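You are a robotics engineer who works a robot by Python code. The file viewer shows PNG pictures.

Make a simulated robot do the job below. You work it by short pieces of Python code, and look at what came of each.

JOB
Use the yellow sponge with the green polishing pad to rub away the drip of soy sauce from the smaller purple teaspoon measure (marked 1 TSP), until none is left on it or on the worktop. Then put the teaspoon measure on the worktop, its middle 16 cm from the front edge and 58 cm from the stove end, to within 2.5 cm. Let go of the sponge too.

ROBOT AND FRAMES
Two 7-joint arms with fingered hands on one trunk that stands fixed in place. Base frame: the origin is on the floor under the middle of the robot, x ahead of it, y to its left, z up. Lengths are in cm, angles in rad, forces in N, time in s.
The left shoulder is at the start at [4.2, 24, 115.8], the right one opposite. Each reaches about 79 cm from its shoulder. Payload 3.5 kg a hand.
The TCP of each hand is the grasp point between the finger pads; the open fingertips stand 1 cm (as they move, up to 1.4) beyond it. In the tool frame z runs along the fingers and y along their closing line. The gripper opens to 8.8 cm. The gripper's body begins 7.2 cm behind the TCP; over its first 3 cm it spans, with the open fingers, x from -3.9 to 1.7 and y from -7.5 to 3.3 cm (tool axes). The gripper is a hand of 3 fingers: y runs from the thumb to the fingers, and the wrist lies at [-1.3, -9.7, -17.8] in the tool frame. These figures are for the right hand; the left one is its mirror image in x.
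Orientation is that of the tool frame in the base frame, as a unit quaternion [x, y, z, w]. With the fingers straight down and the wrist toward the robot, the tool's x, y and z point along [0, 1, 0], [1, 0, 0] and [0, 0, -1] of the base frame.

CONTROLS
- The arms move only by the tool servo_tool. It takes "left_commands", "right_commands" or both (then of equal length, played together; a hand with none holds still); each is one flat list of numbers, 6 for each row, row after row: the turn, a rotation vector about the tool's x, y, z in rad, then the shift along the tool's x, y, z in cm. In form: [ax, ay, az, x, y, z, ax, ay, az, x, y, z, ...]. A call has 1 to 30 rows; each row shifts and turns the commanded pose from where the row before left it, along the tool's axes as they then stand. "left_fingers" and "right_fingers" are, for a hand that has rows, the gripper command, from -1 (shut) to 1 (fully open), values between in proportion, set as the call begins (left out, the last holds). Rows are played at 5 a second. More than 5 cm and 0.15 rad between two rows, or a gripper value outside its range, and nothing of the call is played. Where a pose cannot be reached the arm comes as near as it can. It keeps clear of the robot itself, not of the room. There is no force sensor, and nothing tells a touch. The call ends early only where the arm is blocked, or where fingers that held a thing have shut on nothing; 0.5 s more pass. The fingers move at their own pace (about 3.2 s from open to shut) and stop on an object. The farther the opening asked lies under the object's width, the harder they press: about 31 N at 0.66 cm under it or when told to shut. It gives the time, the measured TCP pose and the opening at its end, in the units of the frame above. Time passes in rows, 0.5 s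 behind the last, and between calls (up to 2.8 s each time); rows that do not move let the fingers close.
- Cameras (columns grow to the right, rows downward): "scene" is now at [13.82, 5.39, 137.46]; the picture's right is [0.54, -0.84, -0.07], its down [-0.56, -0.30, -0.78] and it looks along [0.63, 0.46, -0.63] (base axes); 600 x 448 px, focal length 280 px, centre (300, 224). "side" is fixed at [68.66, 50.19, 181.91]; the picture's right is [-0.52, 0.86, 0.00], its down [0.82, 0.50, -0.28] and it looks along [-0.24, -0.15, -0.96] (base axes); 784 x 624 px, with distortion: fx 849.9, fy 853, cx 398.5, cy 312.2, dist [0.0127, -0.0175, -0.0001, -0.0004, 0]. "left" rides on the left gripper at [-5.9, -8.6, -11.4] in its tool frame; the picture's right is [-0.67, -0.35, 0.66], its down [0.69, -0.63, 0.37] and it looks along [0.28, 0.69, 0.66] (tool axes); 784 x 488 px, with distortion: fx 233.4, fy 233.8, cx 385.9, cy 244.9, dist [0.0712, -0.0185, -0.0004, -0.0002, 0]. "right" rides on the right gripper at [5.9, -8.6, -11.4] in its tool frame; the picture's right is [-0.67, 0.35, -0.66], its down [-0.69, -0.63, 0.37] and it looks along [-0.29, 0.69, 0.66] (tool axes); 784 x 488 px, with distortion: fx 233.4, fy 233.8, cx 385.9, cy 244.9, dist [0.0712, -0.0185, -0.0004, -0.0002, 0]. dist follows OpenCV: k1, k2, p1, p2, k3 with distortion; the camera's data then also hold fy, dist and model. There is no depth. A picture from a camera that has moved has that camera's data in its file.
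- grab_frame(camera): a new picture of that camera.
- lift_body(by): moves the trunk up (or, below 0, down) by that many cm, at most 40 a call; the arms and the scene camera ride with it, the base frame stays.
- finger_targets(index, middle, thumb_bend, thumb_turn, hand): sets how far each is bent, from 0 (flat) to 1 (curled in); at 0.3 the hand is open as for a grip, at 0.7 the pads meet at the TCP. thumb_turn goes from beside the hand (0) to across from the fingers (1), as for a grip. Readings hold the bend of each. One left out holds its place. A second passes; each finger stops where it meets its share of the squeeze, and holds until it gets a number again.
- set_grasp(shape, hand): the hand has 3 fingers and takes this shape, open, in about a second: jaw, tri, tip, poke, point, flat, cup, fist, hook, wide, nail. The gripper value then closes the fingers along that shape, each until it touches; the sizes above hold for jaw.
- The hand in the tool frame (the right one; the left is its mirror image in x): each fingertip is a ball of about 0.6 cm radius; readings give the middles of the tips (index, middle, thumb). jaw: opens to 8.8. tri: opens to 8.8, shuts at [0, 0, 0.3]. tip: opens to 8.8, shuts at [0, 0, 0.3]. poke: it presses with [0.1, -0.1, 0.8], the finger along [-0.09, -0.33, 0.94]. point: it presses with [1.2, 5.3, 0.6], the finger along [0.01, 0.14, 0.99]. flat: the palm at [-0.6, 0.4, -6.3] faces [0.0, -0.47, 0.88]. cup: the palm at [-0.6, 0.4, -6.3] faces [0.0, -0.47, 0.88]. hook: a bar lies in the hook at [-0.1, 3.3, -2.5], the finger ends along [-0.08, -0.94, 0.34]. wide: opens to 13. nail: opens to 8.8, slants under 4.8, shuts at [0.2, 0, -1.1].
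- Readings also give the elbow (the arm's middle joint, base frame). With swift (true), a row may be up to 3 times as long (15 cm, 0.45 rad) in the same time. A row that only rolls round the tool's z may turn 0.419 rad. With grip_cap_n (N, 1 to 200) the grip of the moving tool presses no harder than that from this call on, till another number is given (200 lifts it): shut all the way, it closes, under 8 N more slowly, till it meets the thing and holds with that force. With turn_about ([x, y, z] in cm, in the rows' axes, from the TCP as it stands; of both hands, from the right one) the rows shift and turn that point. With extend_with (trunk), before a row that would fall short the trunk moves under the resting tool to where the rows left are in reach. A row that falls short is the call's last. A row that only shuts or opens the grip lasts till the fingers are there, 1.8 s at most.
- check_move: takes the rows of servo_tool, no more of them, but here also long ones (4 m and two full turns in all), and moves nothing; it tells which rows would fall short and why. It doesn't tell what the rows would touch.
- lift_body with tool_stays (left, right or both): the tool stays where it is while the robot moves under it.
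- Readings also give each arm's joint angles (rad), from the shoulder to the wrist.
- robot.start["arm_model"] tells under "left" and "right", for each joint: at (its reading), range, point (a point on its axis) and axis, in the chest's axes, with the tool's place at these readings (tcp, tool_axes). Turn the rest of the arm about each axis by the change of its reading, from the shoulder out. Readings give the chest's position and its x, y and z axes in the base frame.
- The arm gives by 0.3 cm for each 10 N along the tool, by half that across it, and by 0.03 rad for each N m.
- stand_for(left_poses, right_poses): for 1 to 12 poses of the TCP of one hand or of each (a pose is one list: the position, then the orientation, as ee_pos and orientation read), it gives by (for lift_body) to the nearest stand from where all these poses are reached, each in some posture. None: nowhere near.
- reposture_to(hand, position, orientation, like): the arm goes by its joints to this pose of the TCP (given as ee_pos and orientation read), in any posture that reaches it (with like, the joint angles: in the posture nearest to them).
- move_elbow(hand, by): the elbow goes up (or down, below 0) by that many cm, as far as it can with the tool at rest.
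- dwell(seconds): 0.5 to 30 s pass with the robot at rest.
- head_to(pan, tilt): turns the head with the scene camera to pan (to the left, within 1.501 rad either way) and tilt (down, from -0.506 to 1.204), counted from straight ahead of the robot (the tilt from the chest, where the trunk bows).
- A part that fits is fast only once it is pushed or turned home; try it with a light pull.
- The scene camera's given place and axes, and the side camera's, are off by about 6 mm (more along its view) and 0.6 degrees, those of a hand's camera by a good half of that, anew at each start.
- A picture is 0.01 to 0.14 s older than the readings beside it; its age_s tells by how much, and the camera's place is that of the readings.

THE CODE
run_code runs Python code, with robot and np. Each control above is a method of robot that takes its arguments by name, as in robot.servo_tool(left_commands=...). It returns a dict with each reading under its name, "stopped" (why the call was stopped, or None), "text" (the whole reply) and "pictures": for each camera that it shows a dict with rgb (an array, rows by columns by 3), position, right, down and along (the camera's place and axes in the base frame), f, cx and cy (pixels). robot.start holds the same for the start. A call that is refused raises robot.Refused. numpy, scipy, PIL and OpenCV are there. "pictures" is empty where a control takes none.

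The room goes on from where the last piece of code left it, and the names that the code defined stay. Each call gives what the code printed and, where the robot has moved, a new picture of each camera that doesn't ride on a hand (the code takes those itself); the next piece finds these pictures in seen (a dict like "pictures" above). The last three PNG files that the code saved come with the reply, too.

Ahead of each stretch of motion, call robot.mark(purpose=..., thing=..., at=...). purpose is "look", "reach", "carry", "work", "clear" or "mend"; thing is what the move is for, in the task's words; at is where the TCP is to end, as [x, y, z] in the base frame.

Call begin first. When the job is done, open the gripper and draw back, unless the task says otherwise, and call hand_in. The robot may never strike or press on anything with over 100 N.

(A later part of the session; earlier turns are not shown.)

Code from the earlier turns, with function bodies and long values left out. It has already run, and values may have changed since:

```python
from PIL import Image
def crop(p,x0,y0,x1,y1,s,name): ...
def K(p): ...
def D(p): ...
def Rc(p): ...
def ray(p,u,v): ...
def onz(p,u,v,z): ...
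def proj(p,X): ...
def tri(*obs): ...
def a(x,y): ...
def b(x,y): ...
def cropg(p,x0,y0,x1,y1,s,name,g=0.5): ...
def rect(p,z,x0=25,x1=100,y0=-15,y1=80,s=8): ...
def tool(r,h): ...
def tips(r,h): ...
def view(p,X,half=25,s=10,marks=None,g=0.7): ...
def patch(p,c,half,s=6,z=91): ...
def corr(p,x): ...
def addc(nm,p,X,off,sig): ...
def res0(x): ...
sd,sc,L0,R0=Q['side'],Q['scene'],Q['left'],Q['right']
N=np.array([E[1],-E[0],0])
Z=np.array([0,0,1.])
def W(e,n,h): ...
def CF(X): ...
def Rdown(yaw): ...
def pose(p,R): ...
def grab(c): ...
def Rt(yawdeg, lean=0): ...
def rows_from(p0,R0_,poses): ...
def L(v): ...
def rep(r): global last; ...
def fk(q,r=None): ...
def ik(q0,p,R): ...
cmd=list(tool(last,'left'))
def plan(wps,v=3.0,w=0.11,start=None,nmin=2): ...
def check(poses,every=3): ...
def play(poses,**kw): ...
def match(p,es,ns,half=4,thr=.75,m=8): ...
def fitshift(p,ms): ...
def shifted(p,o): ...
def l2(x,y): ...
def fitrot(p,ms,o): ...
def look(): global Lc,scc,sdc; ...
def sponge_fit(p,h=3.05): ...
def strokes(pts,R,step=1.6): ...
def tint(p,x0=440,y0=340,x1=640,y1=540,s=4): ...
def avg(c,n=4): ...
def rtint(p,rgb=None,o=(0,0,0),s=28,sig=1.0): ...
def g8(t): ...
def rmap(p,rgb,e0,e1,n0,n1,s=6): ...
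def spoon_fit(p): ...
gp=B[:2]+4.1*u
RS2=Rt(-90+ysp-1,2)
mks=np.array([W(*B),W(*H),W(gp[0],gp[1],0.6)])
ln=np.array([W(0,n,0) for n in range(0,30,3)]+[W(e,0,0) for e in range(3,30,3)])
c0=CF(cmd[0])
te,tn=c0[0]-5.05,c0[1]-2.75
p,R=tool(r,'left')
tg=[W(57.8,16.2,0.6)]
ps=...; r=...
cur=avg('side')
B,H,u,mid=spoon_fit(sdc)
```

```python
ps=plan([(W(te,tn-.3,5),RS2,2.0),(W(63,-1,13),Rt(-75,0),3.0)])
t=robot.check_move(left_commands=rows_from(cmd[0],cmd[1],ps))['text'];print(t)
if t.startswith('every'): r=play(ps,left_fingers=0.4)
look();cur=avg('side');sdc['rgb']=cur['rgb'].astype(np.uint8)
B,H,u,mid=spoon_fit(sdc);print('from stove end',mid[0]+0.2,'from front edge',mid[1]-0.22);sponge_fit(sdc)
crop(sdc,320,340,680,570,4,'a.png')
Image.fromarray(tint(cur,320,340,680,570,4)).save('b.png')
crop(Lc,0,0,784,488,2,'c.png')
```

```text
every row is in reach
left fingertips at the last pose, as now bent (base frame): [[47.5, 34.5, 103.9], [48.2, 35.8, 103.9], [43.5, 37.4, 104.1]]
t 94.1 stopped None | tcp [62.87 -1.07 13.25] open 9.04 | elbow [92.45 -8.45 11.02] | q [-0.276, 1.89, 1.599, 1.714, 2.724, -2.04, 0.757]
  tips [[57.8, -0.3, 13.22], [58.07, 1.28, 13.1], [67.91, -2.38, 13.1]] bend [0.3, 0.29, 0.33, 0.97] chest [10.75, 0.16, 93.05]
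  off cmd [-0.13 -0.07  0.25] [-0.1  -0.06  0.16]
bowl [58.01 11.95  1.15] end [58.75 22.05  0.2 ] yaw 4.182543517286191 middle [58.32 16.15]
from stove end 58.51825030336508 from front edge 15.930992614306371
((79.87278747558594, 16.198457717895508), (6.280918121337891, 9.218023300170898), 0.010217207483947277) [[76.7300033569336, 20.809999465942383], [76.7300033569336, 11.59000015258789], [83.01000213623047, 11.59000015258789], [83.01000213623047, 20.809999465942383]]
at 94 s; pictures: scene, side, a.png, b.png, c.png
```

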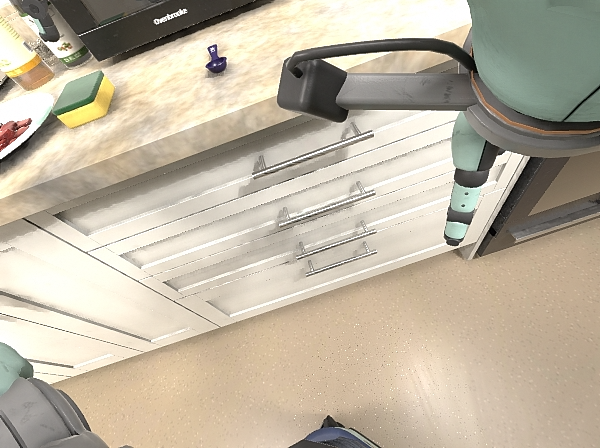

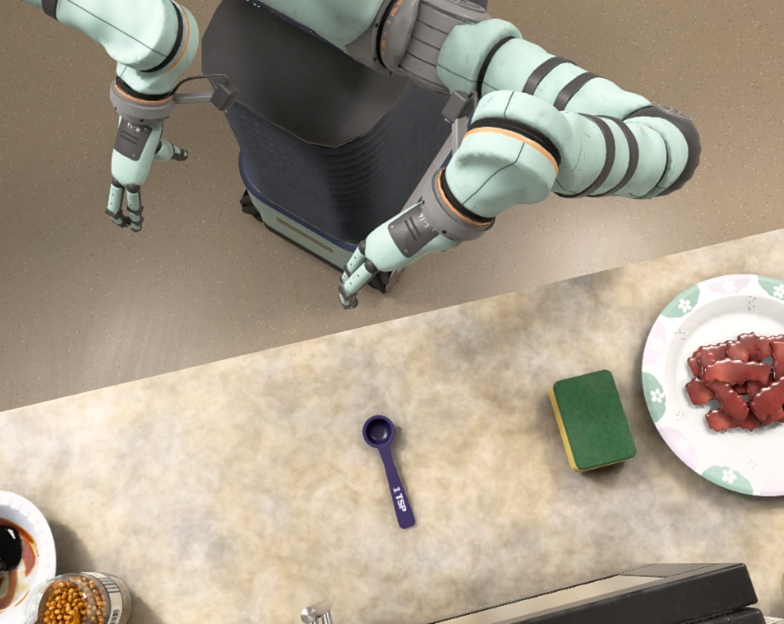

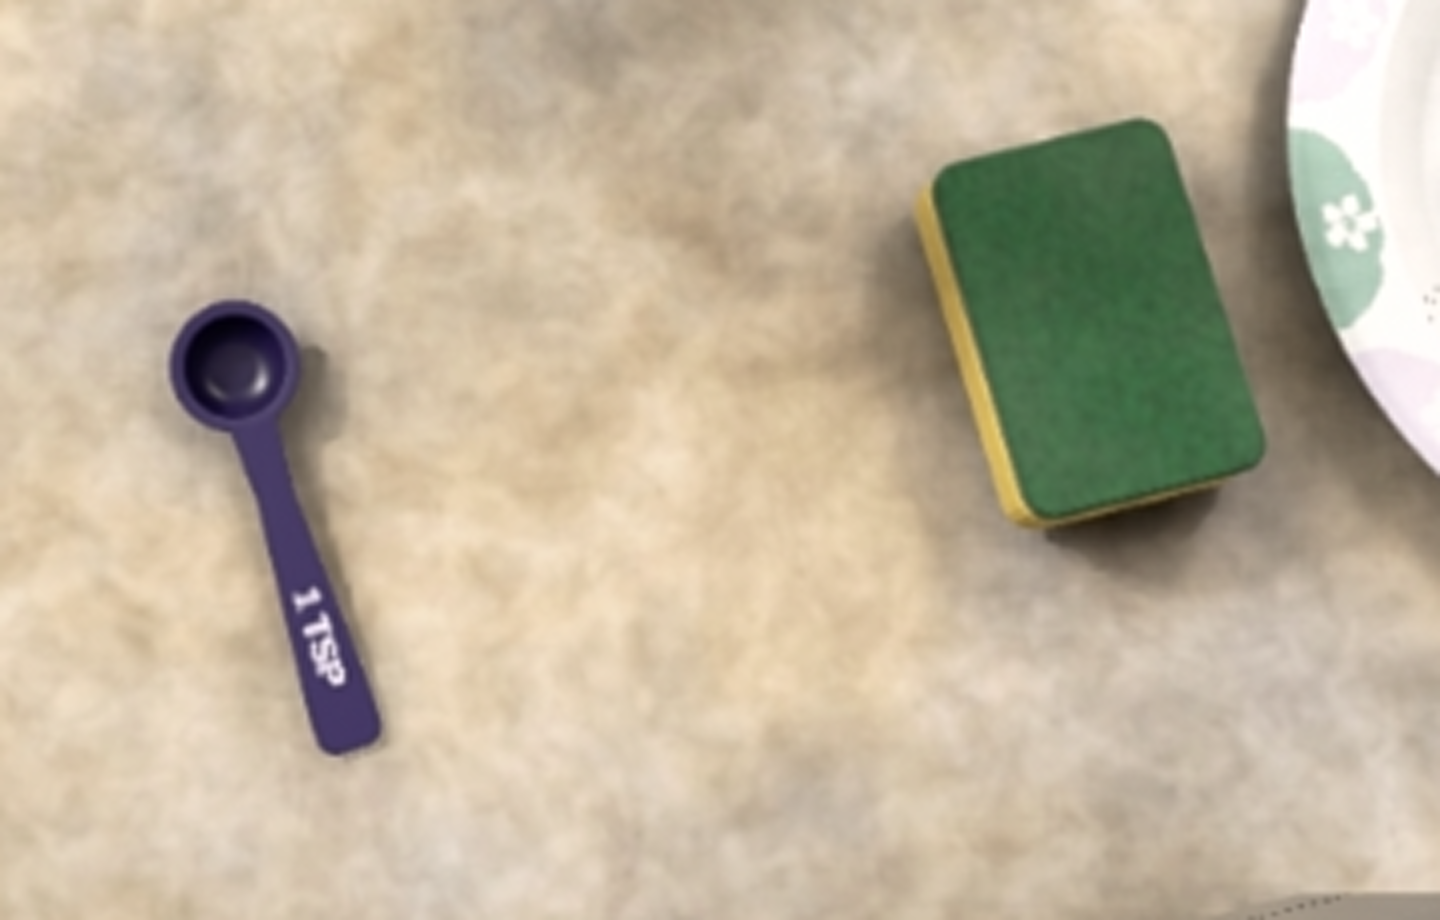

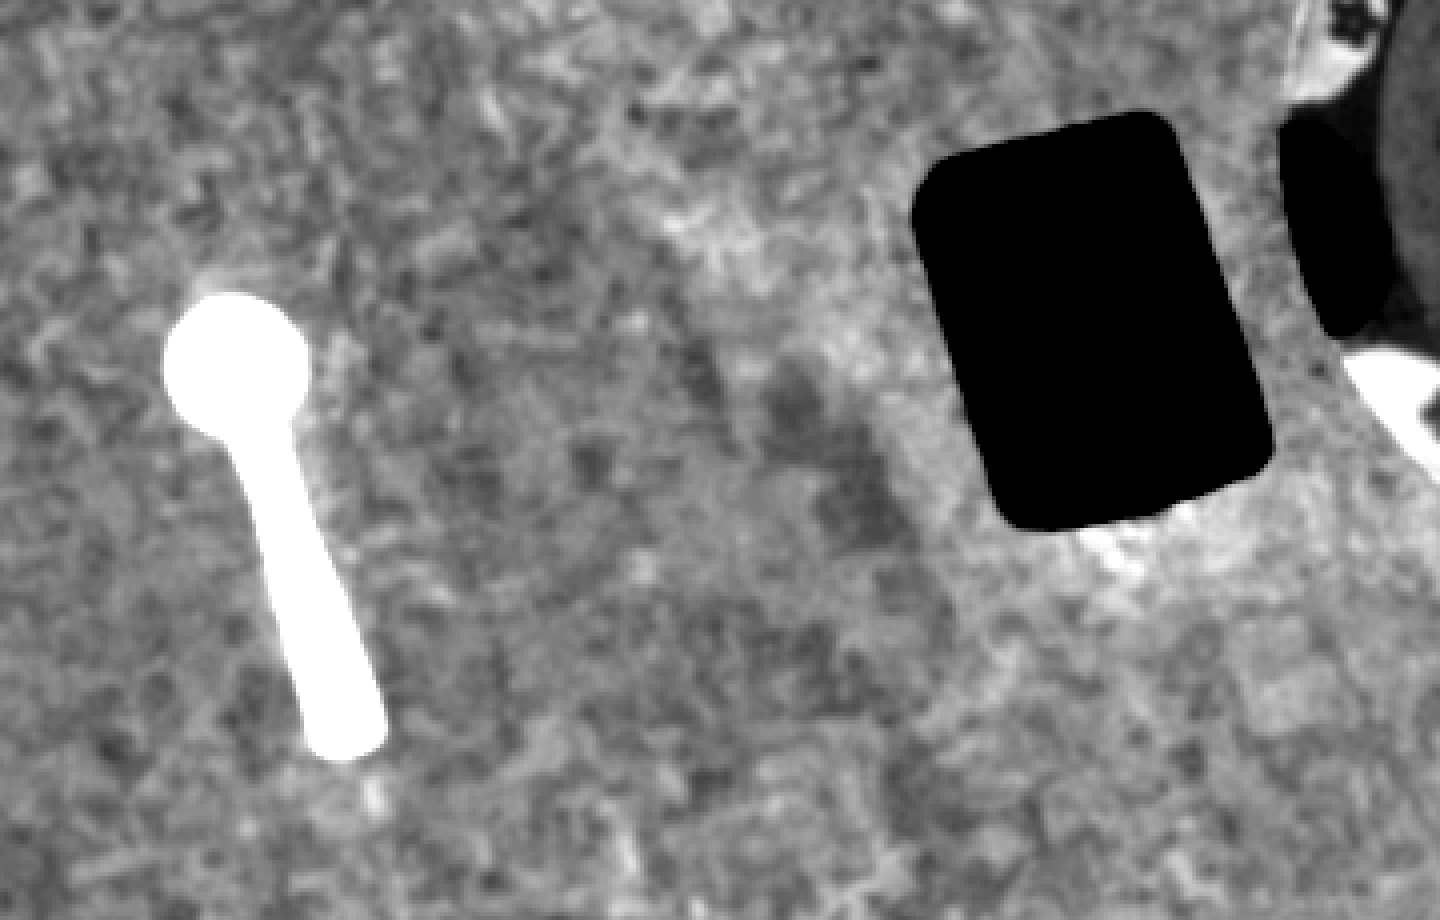

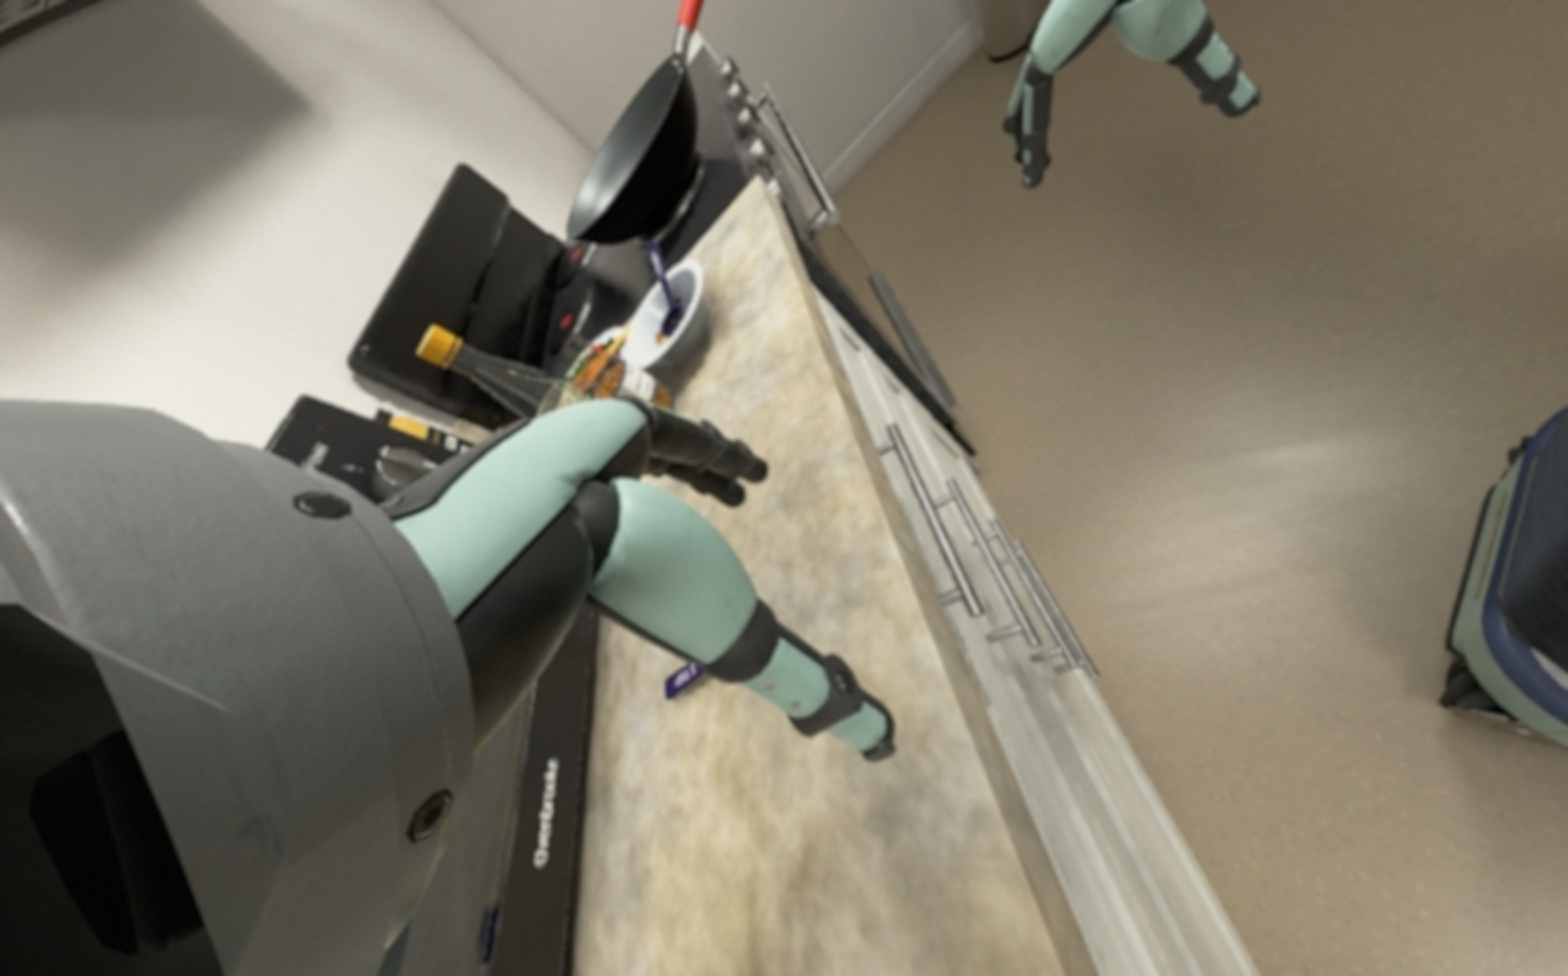

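Request:
hand_in()

```text
Handed in.
```

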